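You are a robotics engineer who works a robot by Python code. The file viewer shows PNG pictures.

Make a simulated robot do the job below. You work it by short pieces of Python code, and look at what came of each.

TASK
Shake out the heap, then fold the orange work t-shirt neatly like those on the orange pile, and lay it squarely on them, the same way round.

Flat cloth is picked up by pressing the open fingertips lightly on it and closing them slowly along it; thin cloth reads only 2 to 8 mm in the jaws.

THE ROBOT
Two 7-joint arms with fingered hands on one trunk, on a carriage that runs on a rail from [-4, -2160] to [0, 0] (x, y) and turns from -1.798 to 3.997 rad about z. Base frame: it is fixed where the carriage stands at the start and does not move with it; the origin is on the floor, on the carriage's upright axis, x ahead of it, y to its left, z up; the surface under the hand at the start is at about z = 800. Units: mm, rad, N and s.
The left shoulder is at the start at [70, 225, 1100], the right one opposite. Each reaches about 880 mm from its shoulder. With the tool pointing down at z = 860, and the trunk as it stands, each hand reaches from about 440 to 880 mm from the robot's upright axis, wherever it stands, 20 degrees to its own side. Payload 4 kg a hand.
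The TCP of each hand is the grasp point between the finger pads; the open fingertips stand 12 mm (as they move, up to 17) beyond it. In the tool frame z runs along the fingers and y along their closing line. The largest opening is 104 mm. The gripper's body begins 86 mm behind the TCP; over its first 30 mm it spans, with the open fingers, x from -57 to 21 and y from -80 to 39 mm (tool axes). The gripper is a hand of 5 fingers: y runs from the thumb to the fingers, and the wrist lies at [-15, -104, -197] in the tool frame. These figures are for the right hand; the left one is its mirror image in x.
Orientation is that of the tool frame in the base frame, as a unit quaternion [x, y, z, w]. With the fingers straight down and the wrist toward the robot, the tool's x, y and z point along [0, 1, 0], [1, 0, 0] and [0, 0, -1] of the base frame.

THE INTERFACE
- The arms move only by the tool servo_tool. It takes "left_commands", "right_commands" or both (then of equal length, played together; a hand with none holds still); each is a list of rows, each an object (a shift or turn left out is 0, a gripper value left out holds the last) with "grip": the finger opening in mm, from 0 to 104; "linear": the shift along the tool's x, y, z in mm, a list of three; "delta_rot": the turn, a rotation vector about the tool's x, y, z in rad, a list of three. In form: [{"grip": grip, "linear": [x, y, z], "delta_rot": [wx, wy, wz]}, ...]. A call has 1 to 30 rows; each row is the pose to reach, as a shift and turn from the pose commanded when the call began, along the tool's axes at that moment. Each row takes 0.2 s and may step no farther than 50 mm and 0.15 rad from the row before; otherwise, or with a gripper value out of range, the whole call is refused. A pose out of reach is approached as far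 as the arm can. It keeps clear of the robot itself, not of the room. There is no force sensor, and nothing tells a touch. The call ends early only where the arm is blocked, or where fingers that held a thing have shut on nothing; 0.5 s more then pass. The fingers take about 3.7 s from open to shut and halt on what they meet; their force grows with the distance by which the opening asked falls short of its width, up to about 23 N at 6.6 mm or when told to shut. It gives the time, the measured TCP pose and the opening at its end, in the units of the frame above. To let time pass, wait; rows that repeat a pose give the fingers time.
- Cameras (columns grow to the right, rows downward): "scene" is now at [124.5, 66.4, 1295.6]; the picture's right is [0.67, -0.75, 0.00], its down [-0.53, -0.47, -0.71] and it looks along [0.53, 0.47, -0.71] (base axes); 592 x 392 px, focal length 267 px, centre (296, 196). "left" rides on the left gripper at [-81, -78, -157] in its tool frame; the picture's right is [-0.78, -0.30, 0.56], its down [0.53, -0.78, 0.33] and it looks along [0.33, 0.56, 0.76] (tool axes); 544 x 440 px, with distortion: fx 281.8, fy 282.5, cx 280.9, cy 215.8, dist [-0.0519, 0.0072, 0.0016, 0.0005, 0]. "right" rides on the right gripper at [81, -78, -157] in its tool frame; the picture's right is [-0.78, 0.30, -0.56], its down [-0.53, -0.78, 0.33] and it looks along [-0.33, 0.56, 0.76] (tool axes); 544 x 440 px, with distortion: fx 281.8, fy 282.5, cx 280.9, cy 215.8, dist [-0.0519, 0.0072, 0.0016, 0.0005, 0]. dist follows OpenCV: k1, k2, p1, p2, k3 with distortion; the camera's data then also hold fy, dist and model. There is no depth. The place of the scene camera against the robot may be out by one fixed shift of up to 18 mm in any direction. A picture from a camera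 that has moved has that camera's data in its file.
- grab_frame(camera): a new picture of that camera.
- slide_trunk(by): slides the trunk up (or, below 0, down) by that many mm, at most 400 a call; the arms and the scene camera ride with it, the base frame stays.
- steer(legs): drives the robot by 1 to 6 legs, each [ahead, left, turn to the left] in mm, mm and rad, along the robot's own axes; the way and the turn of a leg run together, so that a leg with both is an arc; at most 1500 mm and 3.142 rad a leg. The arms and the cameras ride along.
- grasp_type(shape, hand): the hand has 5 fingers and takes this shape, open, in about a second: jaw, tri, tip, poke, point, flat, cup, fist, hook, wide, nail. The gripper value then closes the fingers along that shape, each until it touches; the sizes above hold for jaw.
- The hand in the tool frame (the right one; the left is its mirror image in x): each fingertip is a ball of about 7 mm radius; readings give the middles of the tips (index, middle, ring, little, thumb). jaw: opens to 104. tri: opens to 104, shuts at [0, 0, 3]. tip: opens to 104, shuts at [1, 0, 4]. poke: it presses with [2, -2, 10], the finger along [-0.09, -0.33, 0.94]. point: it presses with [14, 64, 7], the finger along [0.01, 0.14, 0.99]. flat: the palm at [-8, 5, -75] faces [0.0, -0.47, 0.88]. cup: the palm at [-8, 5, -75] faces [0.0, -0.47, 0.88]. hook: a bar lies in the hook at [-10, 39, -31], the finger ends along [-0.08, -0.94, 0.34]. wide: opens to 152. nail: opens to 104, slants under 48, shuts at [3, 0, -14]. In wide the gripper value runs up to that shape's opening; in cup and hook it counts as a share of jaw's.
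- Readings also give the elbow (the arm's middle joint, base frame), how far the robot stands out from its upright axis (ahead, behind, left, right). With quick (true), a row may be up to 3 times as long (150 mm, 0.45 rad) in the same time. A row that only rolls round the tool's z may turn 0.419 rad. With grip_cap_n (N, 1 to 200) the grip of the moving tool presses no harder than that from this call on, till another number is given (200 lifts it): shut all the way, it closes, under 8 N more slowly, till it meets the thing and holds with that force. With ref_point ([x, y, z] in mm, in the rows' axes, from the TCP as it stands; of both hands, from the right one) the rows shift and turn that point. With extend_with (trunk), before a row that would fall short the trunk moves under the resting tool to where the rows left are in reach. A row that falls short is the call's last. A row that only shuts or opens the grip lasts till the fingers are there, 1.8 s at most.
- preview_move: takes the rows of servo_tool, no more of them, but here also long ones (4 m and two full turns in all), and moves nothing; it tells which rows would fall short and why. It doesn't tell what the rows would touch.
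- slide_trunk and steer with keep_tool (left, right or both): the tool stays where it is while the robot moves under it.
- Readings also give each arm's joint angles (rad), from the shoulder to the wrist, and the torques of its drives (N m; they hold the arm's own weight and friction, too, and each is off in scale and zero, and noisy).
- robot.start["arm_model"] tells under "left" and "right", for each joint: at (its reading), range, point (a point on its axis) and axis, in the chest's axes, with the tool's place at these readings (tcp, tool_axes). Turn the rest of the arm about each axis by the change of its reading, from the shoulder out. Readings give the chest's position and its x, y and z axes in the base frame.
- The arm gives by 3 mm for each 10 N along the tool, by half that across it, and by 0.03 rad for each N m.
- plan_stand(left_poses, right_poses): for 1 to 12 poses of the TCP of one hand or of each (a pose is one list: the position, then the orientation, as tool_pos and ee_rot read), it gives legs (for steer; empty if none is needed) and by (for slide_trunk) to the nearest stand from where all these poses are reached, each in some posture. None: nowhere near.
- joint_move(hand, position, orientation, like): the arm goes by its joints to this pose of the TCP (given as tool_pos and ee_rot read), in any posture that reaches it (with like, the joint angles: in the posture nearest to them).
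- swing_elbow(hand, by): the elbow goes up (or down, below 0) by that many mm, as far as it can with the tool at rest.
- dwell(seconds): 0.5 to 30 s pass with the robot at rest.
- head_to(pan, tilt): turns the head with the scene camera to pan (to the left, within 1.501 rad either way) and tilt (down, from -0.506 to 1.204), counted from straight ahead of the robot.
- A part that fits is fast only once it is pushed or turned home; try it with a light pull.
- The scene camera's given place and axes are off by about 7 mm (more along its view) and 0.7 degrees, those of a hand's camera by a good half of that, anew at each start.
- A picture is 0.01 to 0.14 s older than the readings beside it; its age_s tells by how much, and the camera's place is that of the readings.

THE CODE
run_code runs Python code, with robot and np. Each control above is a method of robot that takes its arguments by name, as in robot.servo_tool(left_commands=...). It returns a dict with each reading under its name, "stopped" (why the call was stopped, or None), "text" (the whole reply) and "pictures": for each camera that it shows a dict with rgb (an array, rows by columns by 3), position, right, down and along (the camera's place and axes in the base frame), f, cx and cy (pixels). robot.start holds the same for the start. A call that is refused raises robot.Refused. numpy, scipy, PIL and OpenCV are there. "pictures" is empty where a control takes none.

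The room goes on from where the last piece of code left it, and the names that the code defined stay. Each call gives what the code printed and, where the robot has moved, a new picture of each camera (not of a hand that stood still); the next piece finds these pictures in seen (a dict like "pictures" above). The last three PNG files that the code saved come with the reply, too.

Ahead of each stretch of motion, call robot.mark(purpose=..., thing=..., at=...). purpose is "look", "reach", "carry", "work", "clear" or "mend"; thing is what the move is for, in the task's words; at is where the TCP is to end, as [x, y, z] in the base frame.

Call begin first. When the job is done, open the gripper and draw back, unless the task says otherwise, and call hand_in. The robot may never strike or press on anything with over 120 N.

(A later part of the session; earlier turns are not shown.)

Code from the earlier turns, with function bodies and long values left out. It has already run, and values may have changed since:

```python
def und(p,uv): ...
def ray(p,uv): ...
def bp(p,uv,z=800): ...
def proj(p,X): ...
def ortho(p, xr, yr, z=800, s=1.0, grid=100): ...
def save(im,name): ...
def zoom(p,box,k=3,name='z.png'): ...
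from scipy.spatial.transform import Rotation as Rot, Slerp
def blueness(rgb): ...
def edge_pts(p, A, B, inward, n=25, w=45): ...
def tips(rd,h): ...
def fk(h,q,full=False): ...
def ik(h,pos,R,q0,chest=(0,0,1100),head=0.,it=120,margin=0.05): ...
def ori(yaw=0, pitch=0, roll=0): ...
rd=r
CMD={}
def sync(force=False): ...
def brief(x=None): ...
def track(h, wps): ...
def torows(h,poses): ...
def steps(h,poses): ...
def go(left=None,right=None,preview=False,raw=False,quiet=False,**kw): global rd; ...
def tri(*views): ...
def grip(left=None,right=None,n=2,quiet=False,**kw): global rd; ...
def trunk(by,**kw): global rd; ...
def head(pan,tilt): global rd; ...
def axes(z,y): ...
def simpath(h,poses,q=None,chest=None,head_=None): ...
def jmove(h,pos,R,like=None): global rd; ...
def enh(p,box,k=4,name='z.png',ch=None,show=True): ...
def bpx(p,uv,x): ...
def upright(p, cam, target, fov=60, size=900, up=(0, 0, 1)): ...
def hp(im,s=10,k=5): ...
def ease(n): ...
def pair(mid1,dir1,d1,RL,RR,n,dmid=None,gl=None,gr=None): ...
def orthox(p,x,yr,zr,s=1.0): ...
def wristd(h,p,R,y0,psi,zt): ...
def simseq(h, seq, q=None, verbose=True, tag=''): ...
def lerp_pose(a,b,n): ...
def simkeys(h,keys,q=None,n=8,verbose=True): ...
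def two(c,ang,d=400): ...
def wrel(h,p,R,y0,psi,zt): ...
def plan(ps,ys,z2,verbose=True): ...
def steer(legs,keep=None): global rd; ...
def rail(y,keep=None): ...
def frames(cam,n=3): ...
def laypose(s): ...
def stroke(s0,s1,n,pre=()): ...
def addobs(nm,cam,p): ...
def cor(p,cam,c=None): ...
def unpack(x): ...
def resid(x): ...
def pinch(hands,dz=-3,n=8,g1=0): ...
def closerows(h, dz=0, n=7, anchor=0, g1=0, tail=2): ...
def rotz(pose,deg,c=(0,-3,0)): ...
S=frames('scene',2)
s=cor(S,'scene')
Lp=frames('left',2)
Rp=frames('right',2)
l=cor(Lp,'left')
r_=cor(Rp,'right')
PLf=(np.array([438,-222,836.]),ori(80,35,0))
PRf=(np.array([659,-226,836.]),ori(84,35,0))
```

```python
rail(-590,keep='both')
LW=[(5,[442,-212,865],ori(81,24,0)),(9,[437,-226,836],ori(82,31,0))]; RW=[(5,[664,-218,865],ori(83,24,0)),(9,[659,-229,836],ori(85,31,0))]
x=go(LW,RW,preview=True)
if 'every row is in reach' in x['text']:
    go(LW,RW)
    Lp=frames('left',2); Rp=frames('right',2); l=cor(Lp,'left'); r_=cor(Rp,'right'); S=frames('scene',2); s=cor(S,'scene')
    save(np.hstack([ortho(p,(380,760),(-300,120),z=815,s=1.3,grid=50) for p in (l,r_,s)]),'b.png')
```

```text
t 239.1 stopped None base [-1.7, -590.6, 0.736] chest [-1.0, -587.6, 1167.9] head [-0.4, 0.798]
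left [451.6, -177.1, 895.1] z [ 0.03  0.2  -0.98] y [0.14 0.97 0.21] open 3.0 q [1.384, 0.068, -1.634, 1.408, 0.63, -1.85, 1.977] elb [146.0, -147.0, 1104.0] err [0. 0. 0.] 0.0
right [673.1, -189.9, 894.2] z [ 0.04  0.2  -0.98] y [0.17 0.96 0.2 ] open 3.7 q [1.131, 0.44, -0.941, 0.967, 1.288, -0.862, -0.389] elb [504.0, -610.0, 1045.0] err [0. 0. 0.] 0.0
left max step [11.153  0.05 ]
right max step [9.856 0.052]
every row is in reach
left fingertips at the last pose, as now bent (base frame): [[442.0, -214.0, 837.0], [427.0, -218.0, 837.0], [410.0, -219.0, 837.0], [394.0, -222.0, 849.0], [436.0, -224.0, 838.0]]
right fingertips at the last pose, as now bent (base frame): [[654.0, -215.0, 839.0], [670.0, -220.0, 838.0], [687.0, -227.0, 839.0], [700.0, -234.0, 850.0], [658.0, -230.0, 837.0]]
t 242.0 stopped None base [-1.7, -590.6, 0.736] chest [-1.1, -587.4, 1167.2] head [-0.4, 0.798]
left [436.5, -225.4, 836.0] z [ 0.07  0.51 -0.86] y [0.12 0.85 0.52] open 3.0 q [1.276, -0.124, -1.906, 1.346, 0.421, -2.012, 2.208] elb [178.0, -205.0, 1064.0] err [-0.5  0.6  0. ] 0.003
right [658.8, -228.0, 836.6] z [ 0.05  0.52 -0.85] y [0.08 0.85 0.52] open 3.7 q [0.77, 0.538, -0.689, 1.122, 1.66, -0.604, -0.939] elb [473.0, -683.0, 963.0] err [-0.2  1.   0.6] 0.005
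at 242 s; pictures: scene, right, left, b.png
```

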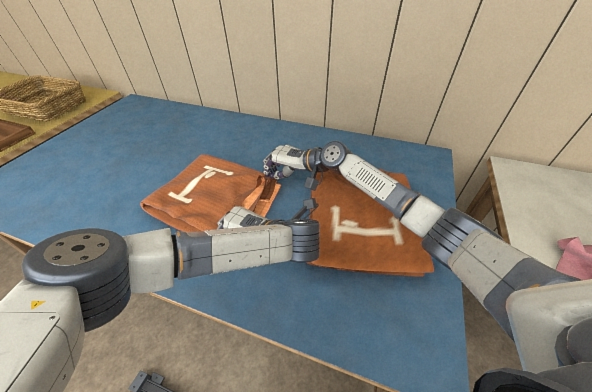

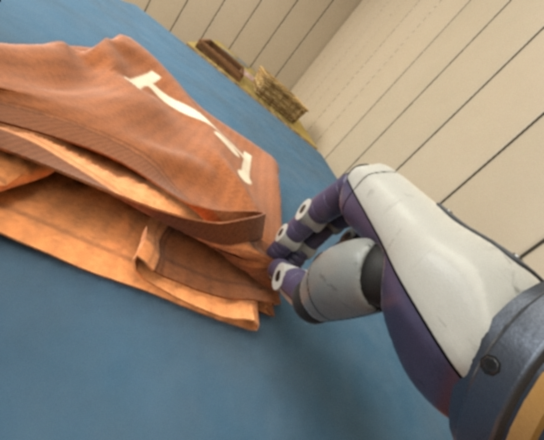

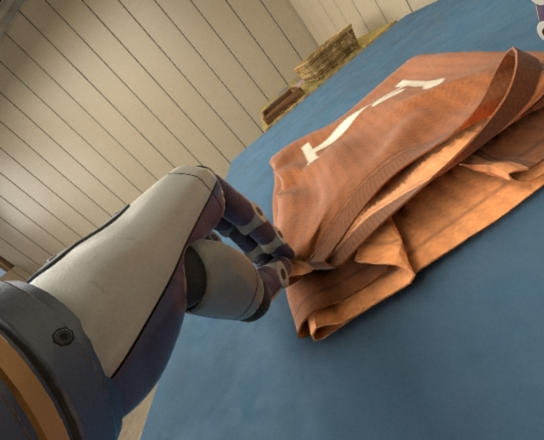

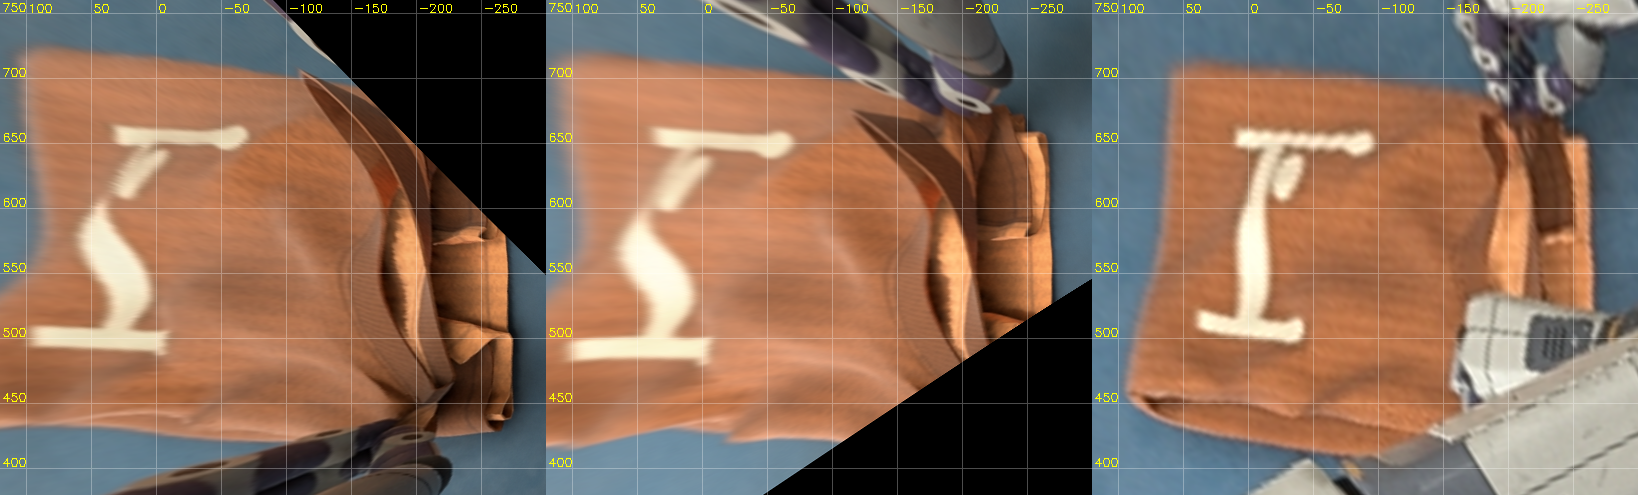

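```python
robot.mark(purpose="clear", thing="let go of the shoulders", at=[437,-250,960])
grip(left=28,right=28,n=1,quiet=True)
LW=[(3,[436,-258,858],ori(80,27,0),34),(11,[425,-235,975],ori(60,15,0),50)]; RW=[(3,[658,-262,858],ori(85,27,0),34),(11,[670,-290,985],ori(65,10,0),50)]
x=go(LW,RW,preview=True)
if 'every row is in reach' in x['text']:
    go(LW,RW)
    Lp=frames('left',2); Rp=frames('right',2); l=cor(Lp,'left'); r_=cor(Rp,'right'); S=frames('scene',2); s=cor(S,'scene')
    save(np.hstack([ortho(p,(380,760),(-300,120),z=818,s=1.3,grid=50) for p in (l,r_,s)]),'b.png')
```

```text
left max step [18.237  0.062]
right max step [19.84  0.07]
every row is in reach
left fingertips at the last pose, as now bent (base frame): [[441.0, -219.0, 977.0], [426.0, -211.0, 977.0], [411.0, -202.0, 981.0], [397.0, -196.0, 993.0], [415.0, -252.0, 966.0]]
right fingertips at the last pose, as now bent (base frame): [[673.0, -268.0, 985.0], [689.0, -275.0, 985.0], [704.0, -283.0, 989.0], [716.0, -289.0, 1001.0], [661.0, -309.0, 979.0]]
t 246.0 stopped None base [-1.7, -590.6, 0.736] chest [-1.3, -587.5, 1168.3] head [-0.4, 0.798]
left [424.8, -234.7, 975.2] z [ 0.13  0.22 -0.97] y [0.48 0.84 0.25] open 49.0 q [1.527, 0.175, -1.614, 1.817, 0.658, -1.85, 1.852] elb [125.0, -118.0, 1152.0] err [-0.2  0.3  0.2] 0.005
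right [668.9, -289.8, 985.5] z [ 0.08  0.16 -0.98] y [0.42 0.89 0.18] open 49.2 q [1.115, 0.745, -0.876, 1.496, 1.052, -1.087, 0.182] elb [526.0, -710.0, 1065.0] err [-1.1  0.2  0.5] 0.003
at 246 s; pictures: scene, right, left, b.png
```

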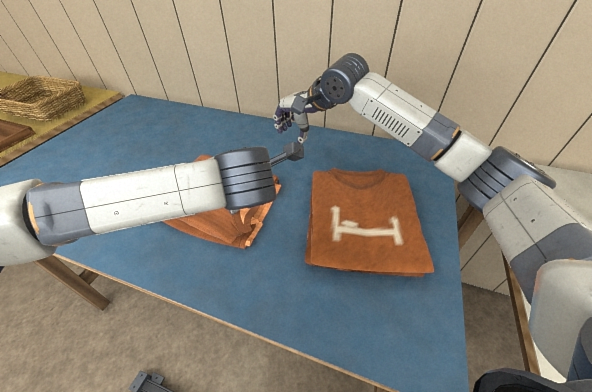

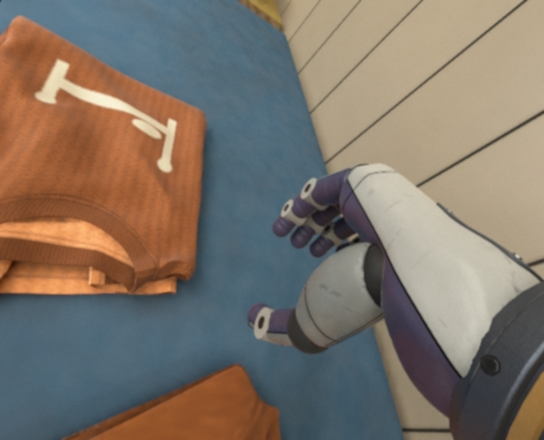

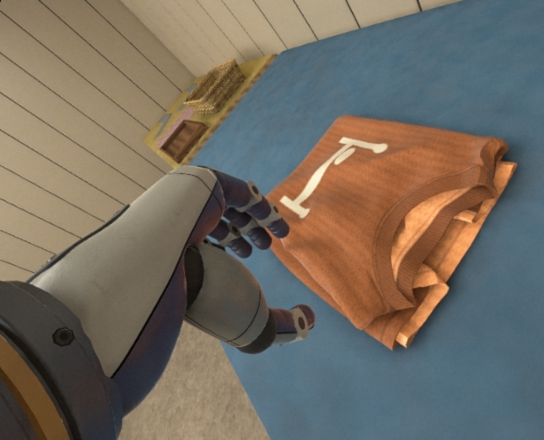

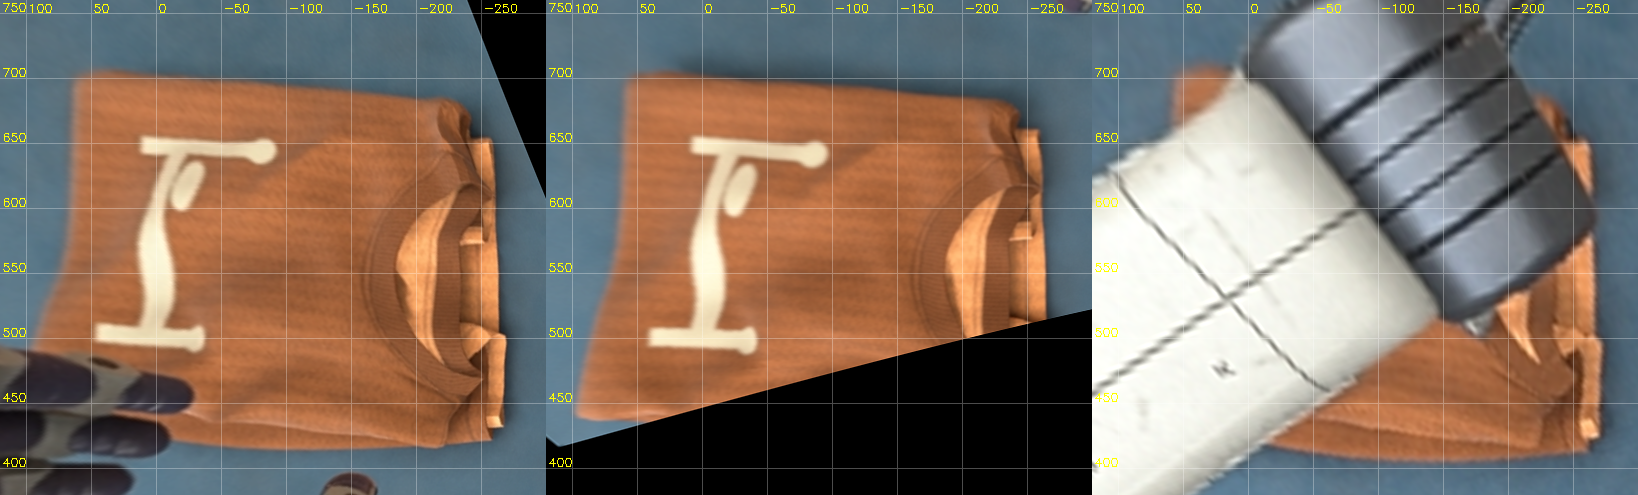

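```python
print('fold near',tri((r_,(18,17)),(l,(272,196))),'fold far',tri((r_,(203,110)),(l,(342,116))))
print('far shoulder',tri((r_,(190,280)),(l,(507,143))),'far hem',tri((r_,(176,293)),(l,(516,164))),'neck far',tri((r_,(133,288)),(l,(497,190))))
print('print',tri((r_,(45,99)),(l,(302,216))),tri((r_,(165,170)),(l,(386,148))),tri((r_,(62,62)),(l,(283,199))),tri((r_,(172,121)),(l,(341,140))))
psi0=42.2
for ps,y0,zt in ((-32,-20,1168),(-38,-20,1168),(-35,-50,1168)):
    print(ps,y0,zt)
    for h,P,yw in (('left',[660,-235],-92),('right',[440,-232],-85)):
        A=(np.r_[P,960],ori(yw,-8)); b=(-588,psi0,1168); b2=(y0,ps,zt)
        Z=Rot.from_euler('z',psi0-ps,degrees=True); A0=(Z.apply(A[0]-[0,y0,0])+[0,-588,0],Z*A[1])
        q,w,mm=simseq(h,lerp_pose((*CMD[h],b),(*A0,b),10),None,True,'pre')
        K=[(*A,b2),(np.r_[P,815],ori(yw,-8),b2),(np.r_[P,815],ori(yw,-25),b2),(np.r_[P[0],-100,1000],ori(yw,0),b2)]
        simkeys(h,K,q,n=5)
```

```text
fold near (array([479.3, -64.7, 917.4]), [7.7, 7.7]) fold far (array([697.2,  47.3, 824.3]), [2.6, 2.6])
far shoulder (array([ 675.7, -241.9,  821.2]), [2.7, 2.7]) far hem (array([ 668.8, -250.6,  795.8]), [2.0, 2.0]) neck far (array([ 616.7, -255.8,  818.4]), [0.1, 0.1])
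print (array([495.7, -23.6, 808.2]), [2.7, 2.7]) (array([641. , -98.2, 824. ]), [0.3, 0.3]) (array([501.8,  26.1, 827.7]), [0.1, 0.1]) (array([649.9,  11.5, 813.8]), [1.6, 1.6])
-32 -20 1168
pre left worst 0.2 margins [1.38 0.68 0.95 0.64 1.07 0.31 1.29] q [ 1.55  0.57 -1.52  1.13  1.79 -1.15 -0.54] elb [   7.  -51. 1162.]
1 left worst 0.0 margins [1.46 0.92 1.01 0.98 1.08 0.9  2.33] q [ 1.32  0.52 -1.56  1.02  1.76 -0.94 -0.67] elb [ 510.  105. 1093.]
2 left worst 0.0 margins [1.57 0.71 0.89 0.74 1.13 0.84 2.36] q [ 1.4   0.31 -1.67  0.78  1.69 -1.17 -0.61] elb [ 499.   34. 1110.]
3 left worst 0.4 margins [1.42 0.9  0.92 0.99 0.94 0.86 2.35] q [ 1.55  1.01 -1.45  1.47  1.92 -1.14 -0.66] elb [ 493.  264. 1165.]
pre right worst 0.3 margins [1.4  0.43 1.   0.68 1.61 0.03 0.56] q [ 1.57  0.03 -1.57  1.61  1.25 -1.98  2.44] elb [ 449. -472. 1168.]
1 right worst 0.0 margins [1.44 0.41 0.8  0.91 1.65 0.07 0.53] q [ 1.36  0.01 -1.76  1.51  1.06 -1.77  2.48] elb [ 231. -409. 1093.]
2 right worst 0.0 margins [1.61 0.44 0.83 0.97 1.7  0.27 0.55] q [ 1.31  0.15 -1.64  1.54  1.17 -1.6   2.34] elb [ 201. -448. 1079.]
3 right worst 7.5 margins [1.15 0.03 0.88 0.95 1.34 0.03 0.4 ] q [ 1.82 -0.37 -1.68  1.39  1.52 -1.98  2.61] elb [ 270. -287. 1241.]
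-38 -20 1168
pre left worst 0.2 margins [1.37 0.7  0.95 0.6  1.07 0.3  1.29] q [ 1.56  0.76 -1.55  1.27  1.79 -1.13 -0.49] elb [ -54.  -37. 1166.]
1 left worst 0.0 margins [1.45 1.11 0.97 1.13 1.09 0.93 2.4 ] q [ 1.33  0.7  -1.59  1.16  1.76 -0.9  -0.6 ] elb [ 528.  113. 1102.]
2 left worst 0.0 margins [1.55 0.92 0.86 0.93 1.13 0.87 2.43] q [ 1.41  0.51 -1.7   0.97  1.68 -1.14 -0.52] elb [ 524.   47. 1117.]
3 left worst 0.2 margins [1.4  1.08 0.89 0.96 0.92 0.89 2.36] q [ 1.57  1.19 -1.48  1.56  1.94 -1.12 -0.64] elb [ 498.  267. 1170.]
pre right worst 0.2 margins [1.42 0.3  1.03 0.69 1.67 0.03 0.65] q [ 1.55 -0.1  -1.54  1.51  1.19 -1.98  2.35] elb [ 416. -442. 1160.]
1 right worst 0.0 margins [1.46 0.28 0.82 1.01 1.71 0.07 0.61] q [ 1.33 -0.12 -1.75  1.41  1.01 -1.77  2.39] elb [ 210. -393. 1086.]
2 right worst 0.0 margins [1.64 0.31 0.85 1.08 1.73 0.27 0.63] q [ 1.28  0.02 -1.62  1.43  1.13 -1.62  2.26] elb [ 182. -430. 1071.]
3 right worst 48.4 margins [1.21 0.03 0.95 1.05 1.45 0.03 0.45] q [ 1.76 -0.37 -1.61  1.44  1.41 -1.98  2.55] elb [ 244. -316. 1225.]
-35 -50 1168
pre left worst 0.2 margins [1.37 0.7  0.95 0.59 1.06 0.3  1.29] q [ 1.56  0.75 -1.55  1.28  1.8  -1.13 -0.52] elb [ -52.  -37. 1166.]
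1 left worst 0.0 margins [1.45 1.1  0.97 1.14 1.07 0.92 2.37] q [ 1.33  0.7  -1.6   1.18  1.77 -0.9  -0.64] elb [ 520.  109. 1102.]
2 left worst 0.0 margins [1.55 0.92 0.85 0.97 1.12 0.87 2.4 ] q [ 1.42  0.52 -1.71  1.    1.68 -1.13 -0.53] elb [ 520.   44. 1119.]
3 left worst 0.2 margins [1.4  1.08 0.89 0.97 0.9  0.87 2.31] q [ 1.57  1.17 -1.48  1.54  1.97 -1.14 -0.69] elb [ 485.  258. 1170.]
pre right worst 0.5 margins [1.39 0.29 1.   0.67 1.61 0.03 0.56] q [ 1.57 -0.11 -1.57  1.53  1.26 -1.98  2.44] elb [ 414. -440. 1169.]
1 right worst 0.0 margins [1.44 0.27 0.79 0.99 1.64 0.07 0.52] q [ 1.36 -0.13 -1.78  1.43  1.07 -1.77  2.48] elb [ 232. -409. 1093.]
2 right worst 0.0 margins [1.62 0.3  0.81 1.04 1.69 0.27 0.54] q [ 1.31  0.02 -1.66  1.48  1.17 -1.61  2.36] elb [ 205. -452. 1079.]
3 right worst 57.9 margins [1.2  0.03 0.92 1.02 1.41 0.03 0.39] q [ 1.77 -0.37 -1.61  1.45  1.45 -1.98  2.62] elb [ 259. -332. 1227.]
at 246 s; pictures: none, as the robot has not moved
```

```python
ps,y0=-32,-15; psi0=np.degrees(rd['robot x, y, heading'][2]); yb=rd['chest position'][1]
Z=Rot.from_euler('z',psi0-ps,degrees=True)
def pre(P,R): return Z.apply(np.array(P,float)-[0,y0,0])+[0,yb,0],Z*R
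LW=[(16,*pre([665,-215,965],ori(-88,-8)),66)]; RW=[(16,*pre([445,-262,955],ori(-72,-12)),66)]
print(LW[0][1],RW[0][1])
x=go(LW,RW,preview=True)
if 'every row is in reach' in x['text']:
    robot.mark(purpose="reach", thing="collar end of the folded t-shirt", at=[665,-215,965])
    go(LW,RW,quiet=True)
    d=y0-yb; a=np.radians(psi0)
    steer([[d*np.sin(a),d*np.cos(a),0],[0,0,np.radians(ps-psi0)]])
    head(0.25,0.85)
```

```text
[373.8196  -2.2787 965.    ] [ 359.0234 -226.7561  955.    ]
left max step [19.308  0.109]
right max step [25.806  0.094]
every row is in reach
left fingertips at the last pose, as now bent (base frame): [[403.0, -15.0, 956.0], [407.0, 1.0, 956.0], [411.0, 18.0, 959.0], [419.0, 31.0, 972.0], [342.0, 6.0, 966.0]]
right fingertips at the last pose, as now bent (base frame): [[389.0, -219.0, 945.0], [389.0, -236.0, 945.0], [391.0, -253.0, 949.0], [397.0, -268.0, 960.0], [326.0, -228.0, 960.0]]
t 256.3 stopped None base [2.0, -14.3, -0.57] chest [0.2, -15.2, 1168.8] head [-0.4, 0.798]
left [663.4, -222.7, 965.1] z [-0.    0.14 -0.99] y [ 0.03 -0.99 -0.14] open 66.0 q [1.531, 0.623, -1.478, 1.183, 1.731, -1.159, -0.457] elb [521.0, 134.0, 1159.0] err [0. 0. 0.] 0.0
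right [443.3, -267.5, 955.9] z [-0.06  0.2  -0.98] y [ 0.29 -0.93 -0.2 ] open 64.9 q [1.372, 0.147, -1.344, 1.667, 0.993, -2.011, 2.049] elb [202.0, -448.0, 1106.0] err [0. 0. 0.] 0.0
at 258 s; pictures: scene, right, left
```

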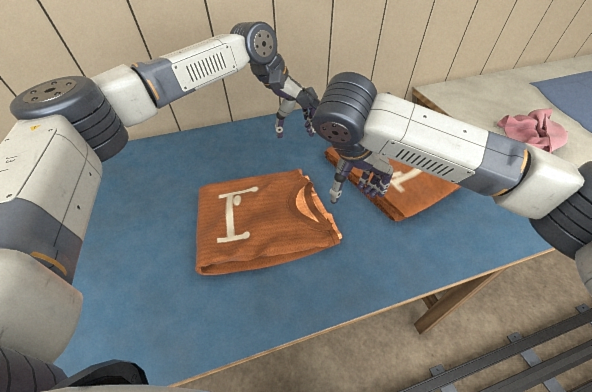

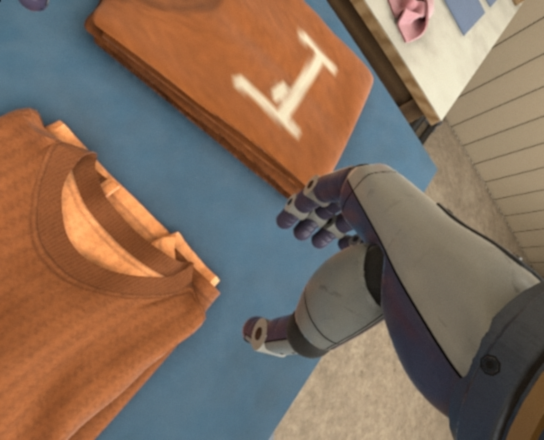

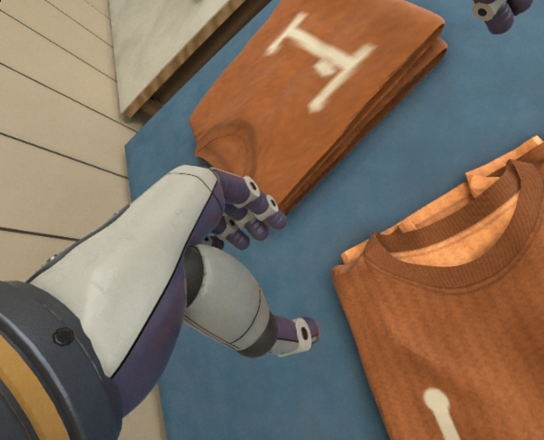

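```python
Lp=frames('left',3); Rp=frames('right',3); l=cor(Lp,'left'); r_=cor(Rp,'right'); S=frames('scene',3); s=cor(S,'scene'); PK0=(Lp,Rp,S)
save(np.hstack([ortho(p,(390,720),(-300,-130),z=812,s=3,grid=50) for p in (l,r_,s)]),'b.png')
save(ortho(s,(370,750),(-300,120),z=815,s=2.5,grid=50),'a.png'); zoom(S,(185,160,355,290),6,'c.png')
print('far sh',tri((l,(333,269)),(r_,(36,109))),'far hem',tri((l,(342,254)),(r_,(61,121))),'neck far',tri((l,(377,234)),(r_,(95,153))),'neck near',tri((l,(509,160)),(r_,(191,264))),'near hem',tri((l,(537,136)),(r_,(218,281))))
print('near sh',tri((s,(333,244)),(r_,(205,322))))
```

```text
far sh (array([ 684.6, -246.8,  788.6]), [1.0, 1.0]) far hem (array([ 667.2, -259.4,  780.4]), [0.1, 0.1]) neck far (array([ 615.6, -258.8,  794.5]), [2.1, 2.1]) neck near (array([ 461.8, -256.4,  795.7]), [1.2, 1.2]) near hem (array([ 421.5, -268.4,  779.6]), [1.1, 1.1])
near sh (array([ 411.1, -224.5,  826. ]), [3.7, 3.7])
at 258 s; pictures: b.png, a.png, c.png
```

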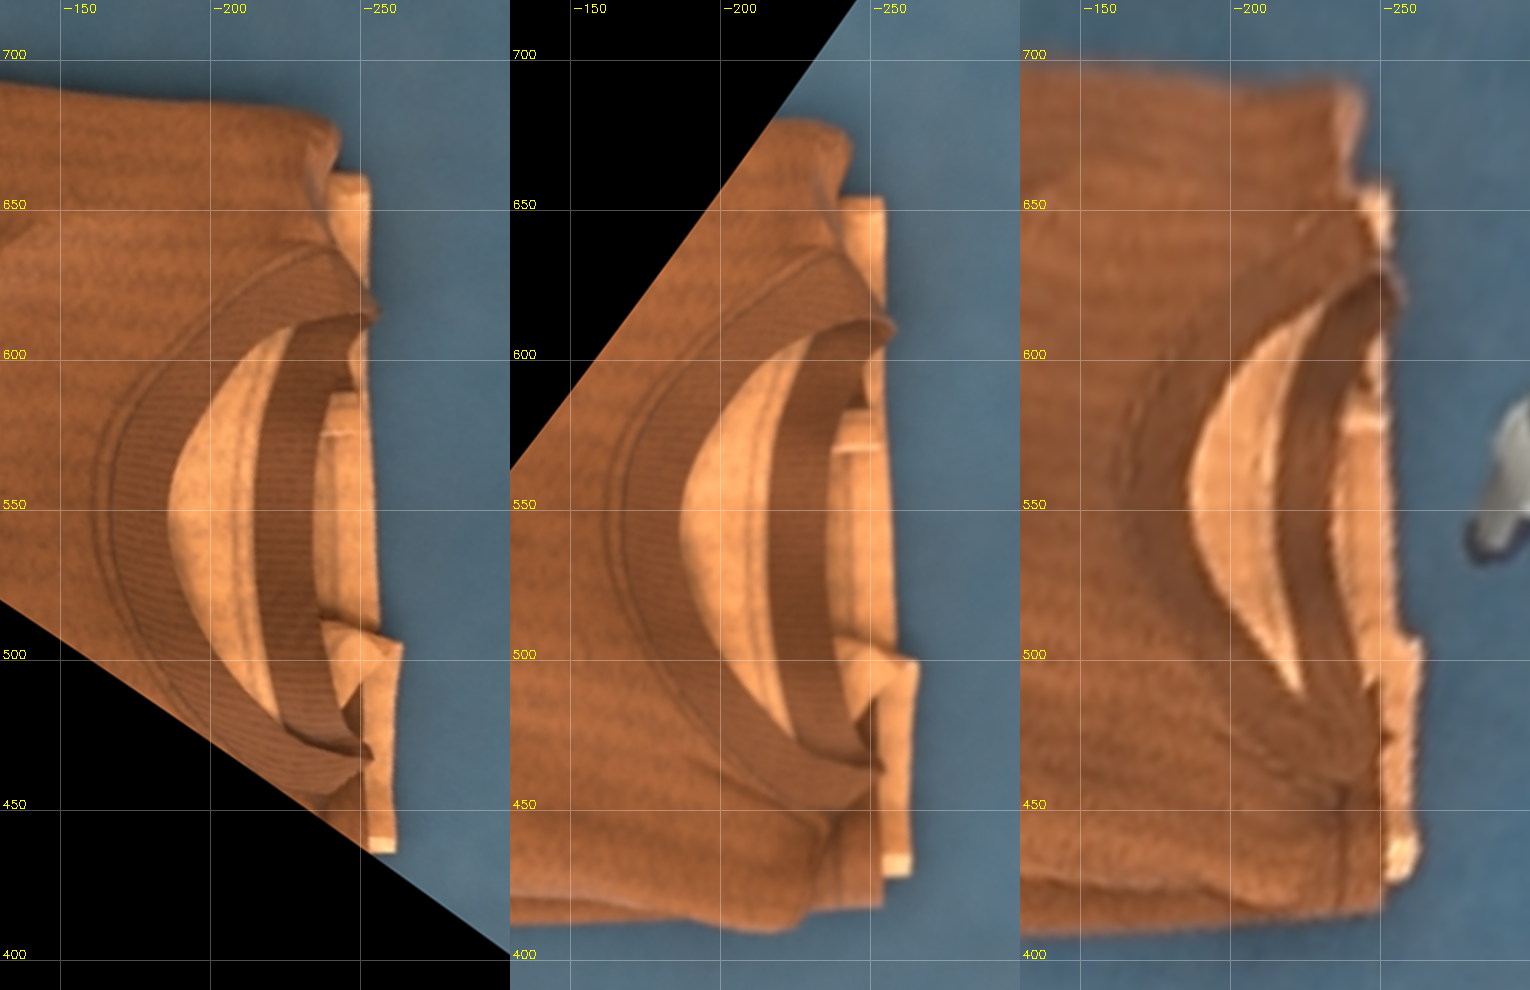

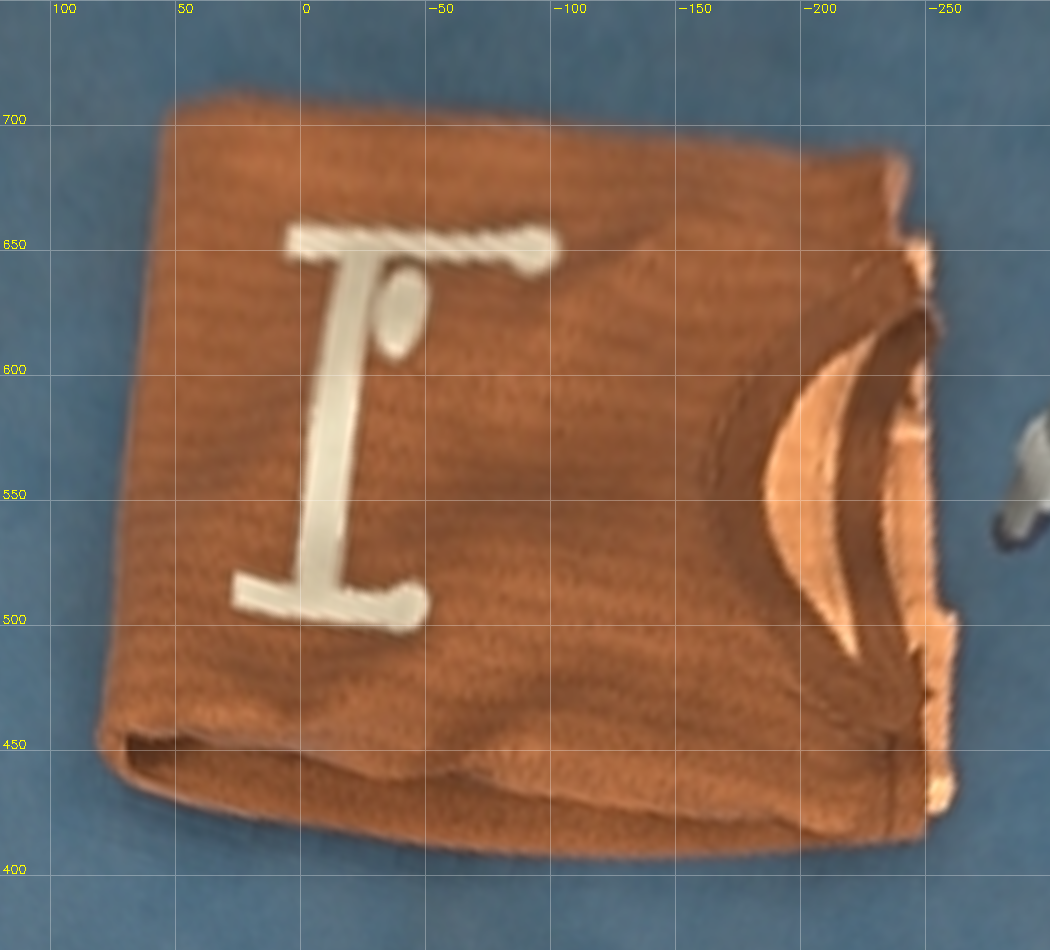

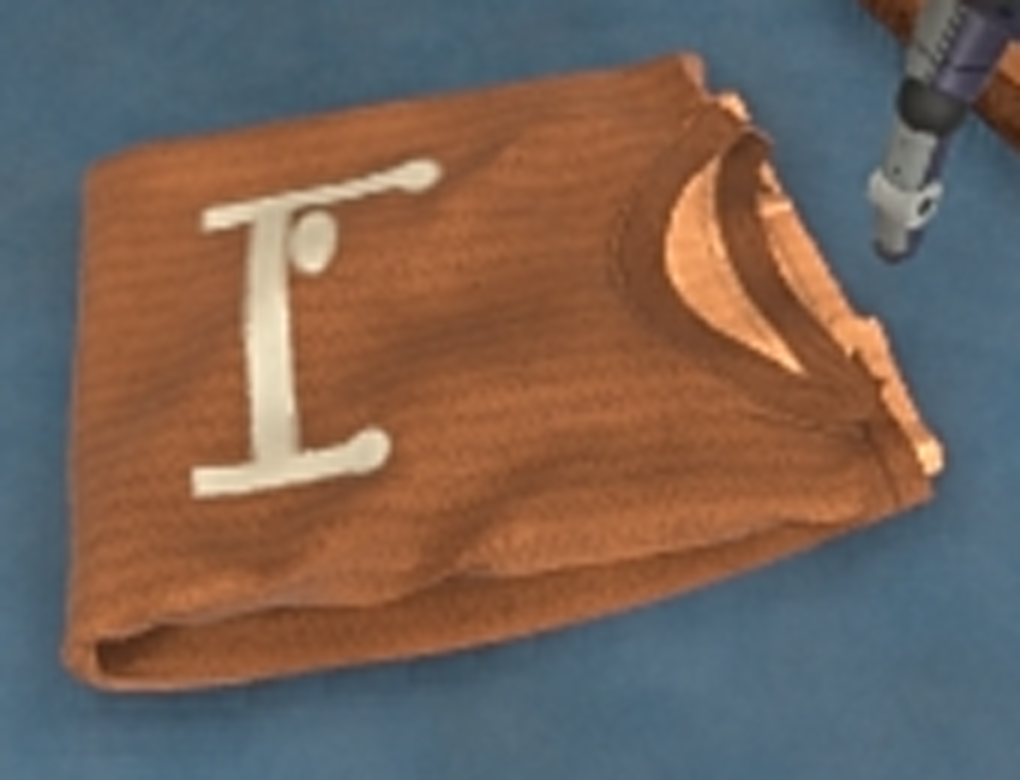

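```python
def ft(F,T,yaw):
    # pose from finger point F and thumb point T (tip centres)
    F=np.array(F,float);T=np.array(T,float); d=F-T; n=np.linalg.norm(d); pit=np.degrees(np.arcsin(d[2]/n))
    R=ori(yaw,pit,0); return (F+T)/2-3.5*R.apply([0,0,1]),R,n-15
FL,TL_=np.array([652,-269,808.]),np.array([656,-204,817.]); FR,TR_=np.array([441,-278,808.]),np.array([440,-195,817.])
a=ft(FL,TL_,-93.5); b=ft(FR,TR_,-89); print(a[0],a[2],b[0],b[2])
LW=[(5,a[0]+[0,0,40],a[1],a[2]),(9,a[0],a[1],a[2])]; RW=[(5,b[0]+[0,0,40],b[1],b[2]),(9,b[0],b[1],b[2])]
x=go(LW,RW,preview=True)
if 'every row is in reach' in x['text']:
    robot.mark(purpose="reach", thing="collar end of the folded t-shirt", at=a[0].tolist())
    go(LW,RW)
    L=[ft(FL+[0,0,-1],TL_+np.array([0,-9,0])*s,-93.5) for s in (0.33,0.66,1,1)]
    R_=[ft(FR+[0,0,-1],TR_+np.array([0,-22,0])*s,-89) for s in (0.33,0.66,1,1)]
    go(L,R_,raw=True); print(tips(rd,'left').round(),tips(rd,'right').round())
    S=frames('scene',2); s=cor(S,'scene'); save(ortho(s,(370,750),(-300,120),z=815,s=2.5,grid=50),'a.png')
```

```text
[ 653.9707 -236.9783  815.967 ] 50.74191965557441 [ 440.5066 -236.8772  815.9796] 68.49251463454674
left max step [26.533  0.022]
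right max step [25.125  0.077]
every row is in reach
left fingertips at the last pose, as now bent (base frame): [[645.0, -276.0, 806.0], [663.0, -277.0, 806.0], [680.0, -278.0, 810.0], [694.0, -283.0, 822.0], [657.0, -196.0, 819.0]]
right fingertips at the last pose, as now bent (base frame): [[447.0, -276.0, 808.0], [430.0, -277.0, 808.0], [414.0, -277.0, 812.0], [398.0, -281.0, 823.0], [440.0, -196.0, 817.0]]
t 260.2 stopped None base [2.0, -14.4, -0.57] chest [-0.2, -15.5, 1168.8] head [0.25, 0.852]
left [653.5, -237.7, 816.6] z [ 0.01  0.14 -0.99] y [-0.06 -0.99 -0.14] open 50.8 q [1.29, 0.524, -1.491, 1.033, 1.702, -0.974, -0.66] elb [510.0, 106.0, 1086.0] err [-0.5 -0.7  0.6] 0.005
right [440.9, -236.9, 816.2] z [ 0.    0.11 -0.99] y [ 0.02 -0.99 -0.11] open 66.9 q [1.349, -0.016, -1.758, 1.477, 1.047, -1.806, 2.51] elb [229.0, -400.0, 1091.0] err [ 0.4 -0.   0.2] 0.004
t 262.3 stopped None base [2.0, -14.4, -0.57] chest [-0.8, -15.2, 1168.8] head [0.25, 0.852]
left [653.8, -242.3, 816.8] z [ 0.01  0.17 -0.99] y [-0.06 -0.98 -0.17] open 42.1 q [1.302, 0.487, -1.501, 0.99, 1.691, -1.004, -0.66] elb [509.0, 93.0, 1088.0] err [-0.2 -0.7  1.4] 0.004
right [439.8, -248.5, 816.4] z [-0.    0.16 -0.99] y [ 0.02 -0.99 -0.16] open 46.9 q [1.347, 0.038, -1.735, 1.497, 1.058, -1.773, 2.477] elb [220.0, -416.0, 1090.0] err [-0.7 -0.4  0.9] 0.007
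[[ 645. -269.  808.]
 [ 663. -270.  808.]
 [ 681. -272.  812.]
 [ 695. -278.  823.]
 [ 656. -213.  819.]] [[ 446. -277.  807.]
 [ 429. -278.  808.]
 [ 413. -280.  811.]
 [ 400. -284.  823.]
 [ 439. -216.  817.]]
at 262 s; pictures: scene, right, left, a.png
```

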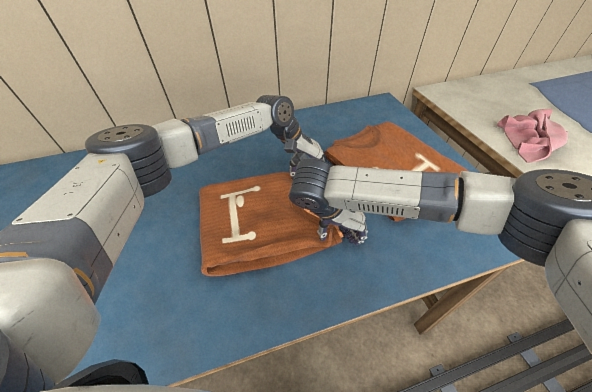

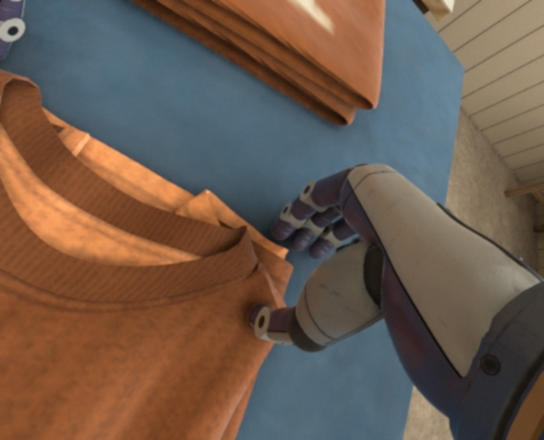

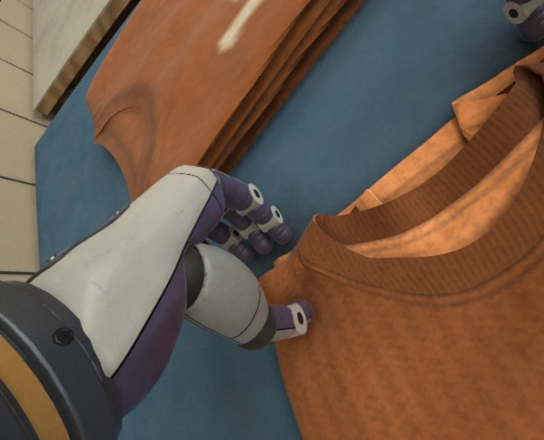

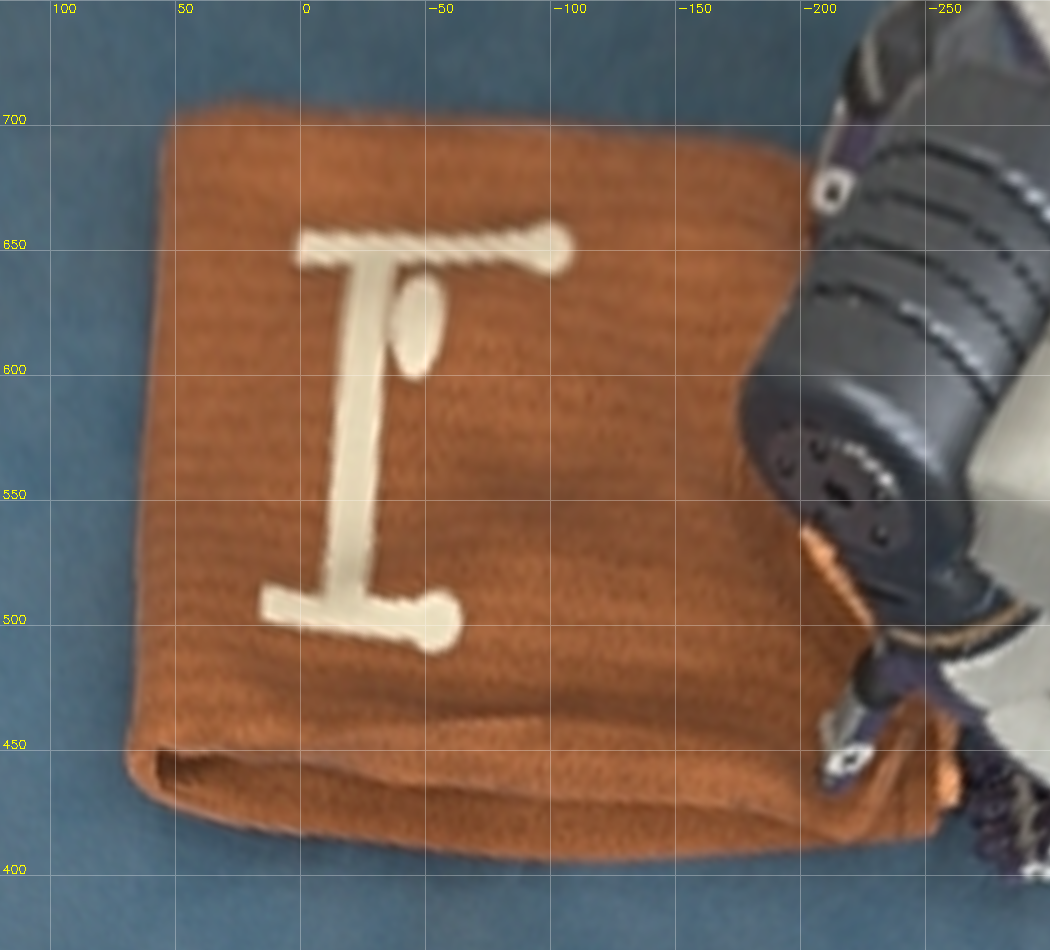

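```python
def scoop(F,T,yaw,n=8,span=19,dzend=7):
    F=np.array(F,float);T=np.array(T,float); u=(F-T)*[1,1,0]; s0=np.linalg.norm(u); u/=s0; out=[]; dz0=T[2]-F[2]
    for i in range(1,n+1):
        k=i/n; sp=s0+(span-s0)*k; dz=dz0+(dzend-dz0)*k
        out.append(ft(np.r_[(T+u*sp)[:2],F[2]],np.r_[T[:2],F[2]+dz],yaw))
    p,R,g=out[-1]
    return out+[(p,R,0.)]*3
L=scoop([652,-269,806],[656,-213,816],-93.5); R_=scoop([441,-278,806],[440,-217,816],-89)
x=go(L,R_,raw=True,preview=True)
if 'every row is in reach' in x['text']:
    go(L,R_,raw=True); print(rd['left_fingertips'],rd['right_fingertips'])
```

```text
left max step [2.584 0.051]
right max step [2.857 0.058]
every row is in reach
left fingertips at the last pose, as now bent (base frame): [[648.0, -248.0, 799.0], [665.0, -249.0, 799.0], [682.0, -251.0, 802.0], [696.0, -260.0, 813.0], [657.0, -195.0, 820.0]]
right fingertips at the last pose, as now bent (base frame): [[447.0, -255.0, 799.0], [430.0, -255.0, 799.0], [414.0, -258.0, 802.0], [399.0, -264.0, 813.0], [440.0, -197.0, 821.0]]
t 265.5 stopped None base [2.0, -14.4, -0.57] chest [-1.6, -15.3, 1169.0] head [0.25, 0.852]
left [654.5, -225.8, 817.0] z [ 0.03  0.34 -0.94] y [-0.06 -0.94 -0.34] open 5.5 q [1.351, 0.429, -1.567, 0.934, 1.628, -1.127, -0.602] elb [508.0, 72.0, 1100.0] err [-0.7 -2.1  4.2] 0.007
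right [440.6, -229.2, 816.2] z [ 0.01  0.34 -0.94] y [ 0.02 -0.94 -0.34] open 4.4 q [1.316, 0.094, -1.663, 1.518, 1.124, -1.667, 2.443] elb [208.0, -431.0, 1082.0] err [ 0.4 -1.5  3.4] 0.013
[[-5.2, 12.1, 4.1], [12.0, 9.2, 2.3], [28.0, 5.0, 1.5], [42.9, 7.6, -11.4], [-1.8, -2.6, -0.2]] [[7.1, 11.5, 5.0], [-11.0, 7.2, 3.1], [-26.9, 3.6, 1.0], [-42.3, 6.0, -12.5], [2.4, -1.2, -0.5]]
at 266 s; pictures: scene, right, left
```

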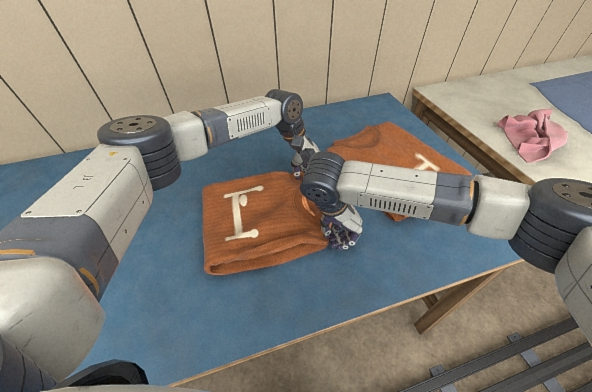

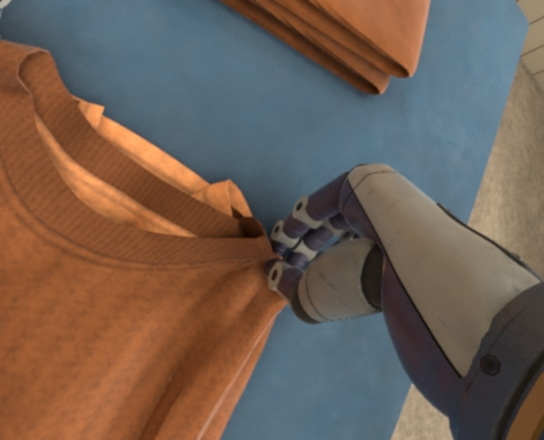

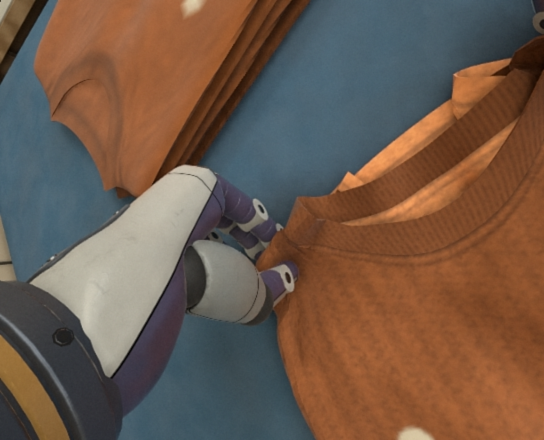

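```python
robot.mark(purpose="carry", thing="folded t-shirt", at=[654,-224,862])
pl,RL=CMD['left']; pr,RR=CMD['right']
go([(4,pl+[0,0,49],None)],[(4,pr+[0,0,49],None)])
S=frames('scene',2); Lp=frames('left',2); Rp=frames('right',2)
zoom(S,(190,130,380,290),5,'a.png'); zoom(Rp,(0,30,330,400),3,'b.png'); zoom(Lp,(214,30,544,400),3,'c.png')
```

```text
t 266.9 stopped None base [2.0, -14.4, -0.57] chest [-0.1, -15.5, 1168.8] head [0.25, 0.852]
left [655.5, -223.9, 861.7] z [ 0.02  0.34 -0.94] y [-0.06 -0.94 -0.34] open 5.3 q [1.429, 0.459, -1.578, 0.993, 1.66, -1.194, -0.565] elb [514.0, 80.0, 1125.0] err [ 0.3 -0.2 -0.1] 0.002
right [439.9, -227.8, 862.2] z [-0.01  0.34 -0.94] y [ 0.01 -0.94 -0.34] open 0.0 q [1.375, 0.101, -1.597, 1.562, 1.189, -1.752, 2.442] elb [210.0, -435.0, 1102.0] err [-0.3 -0.1  0.4] 0.005
at 267 s; pictures: scene, right, left, a.png, b.png, c.png
```

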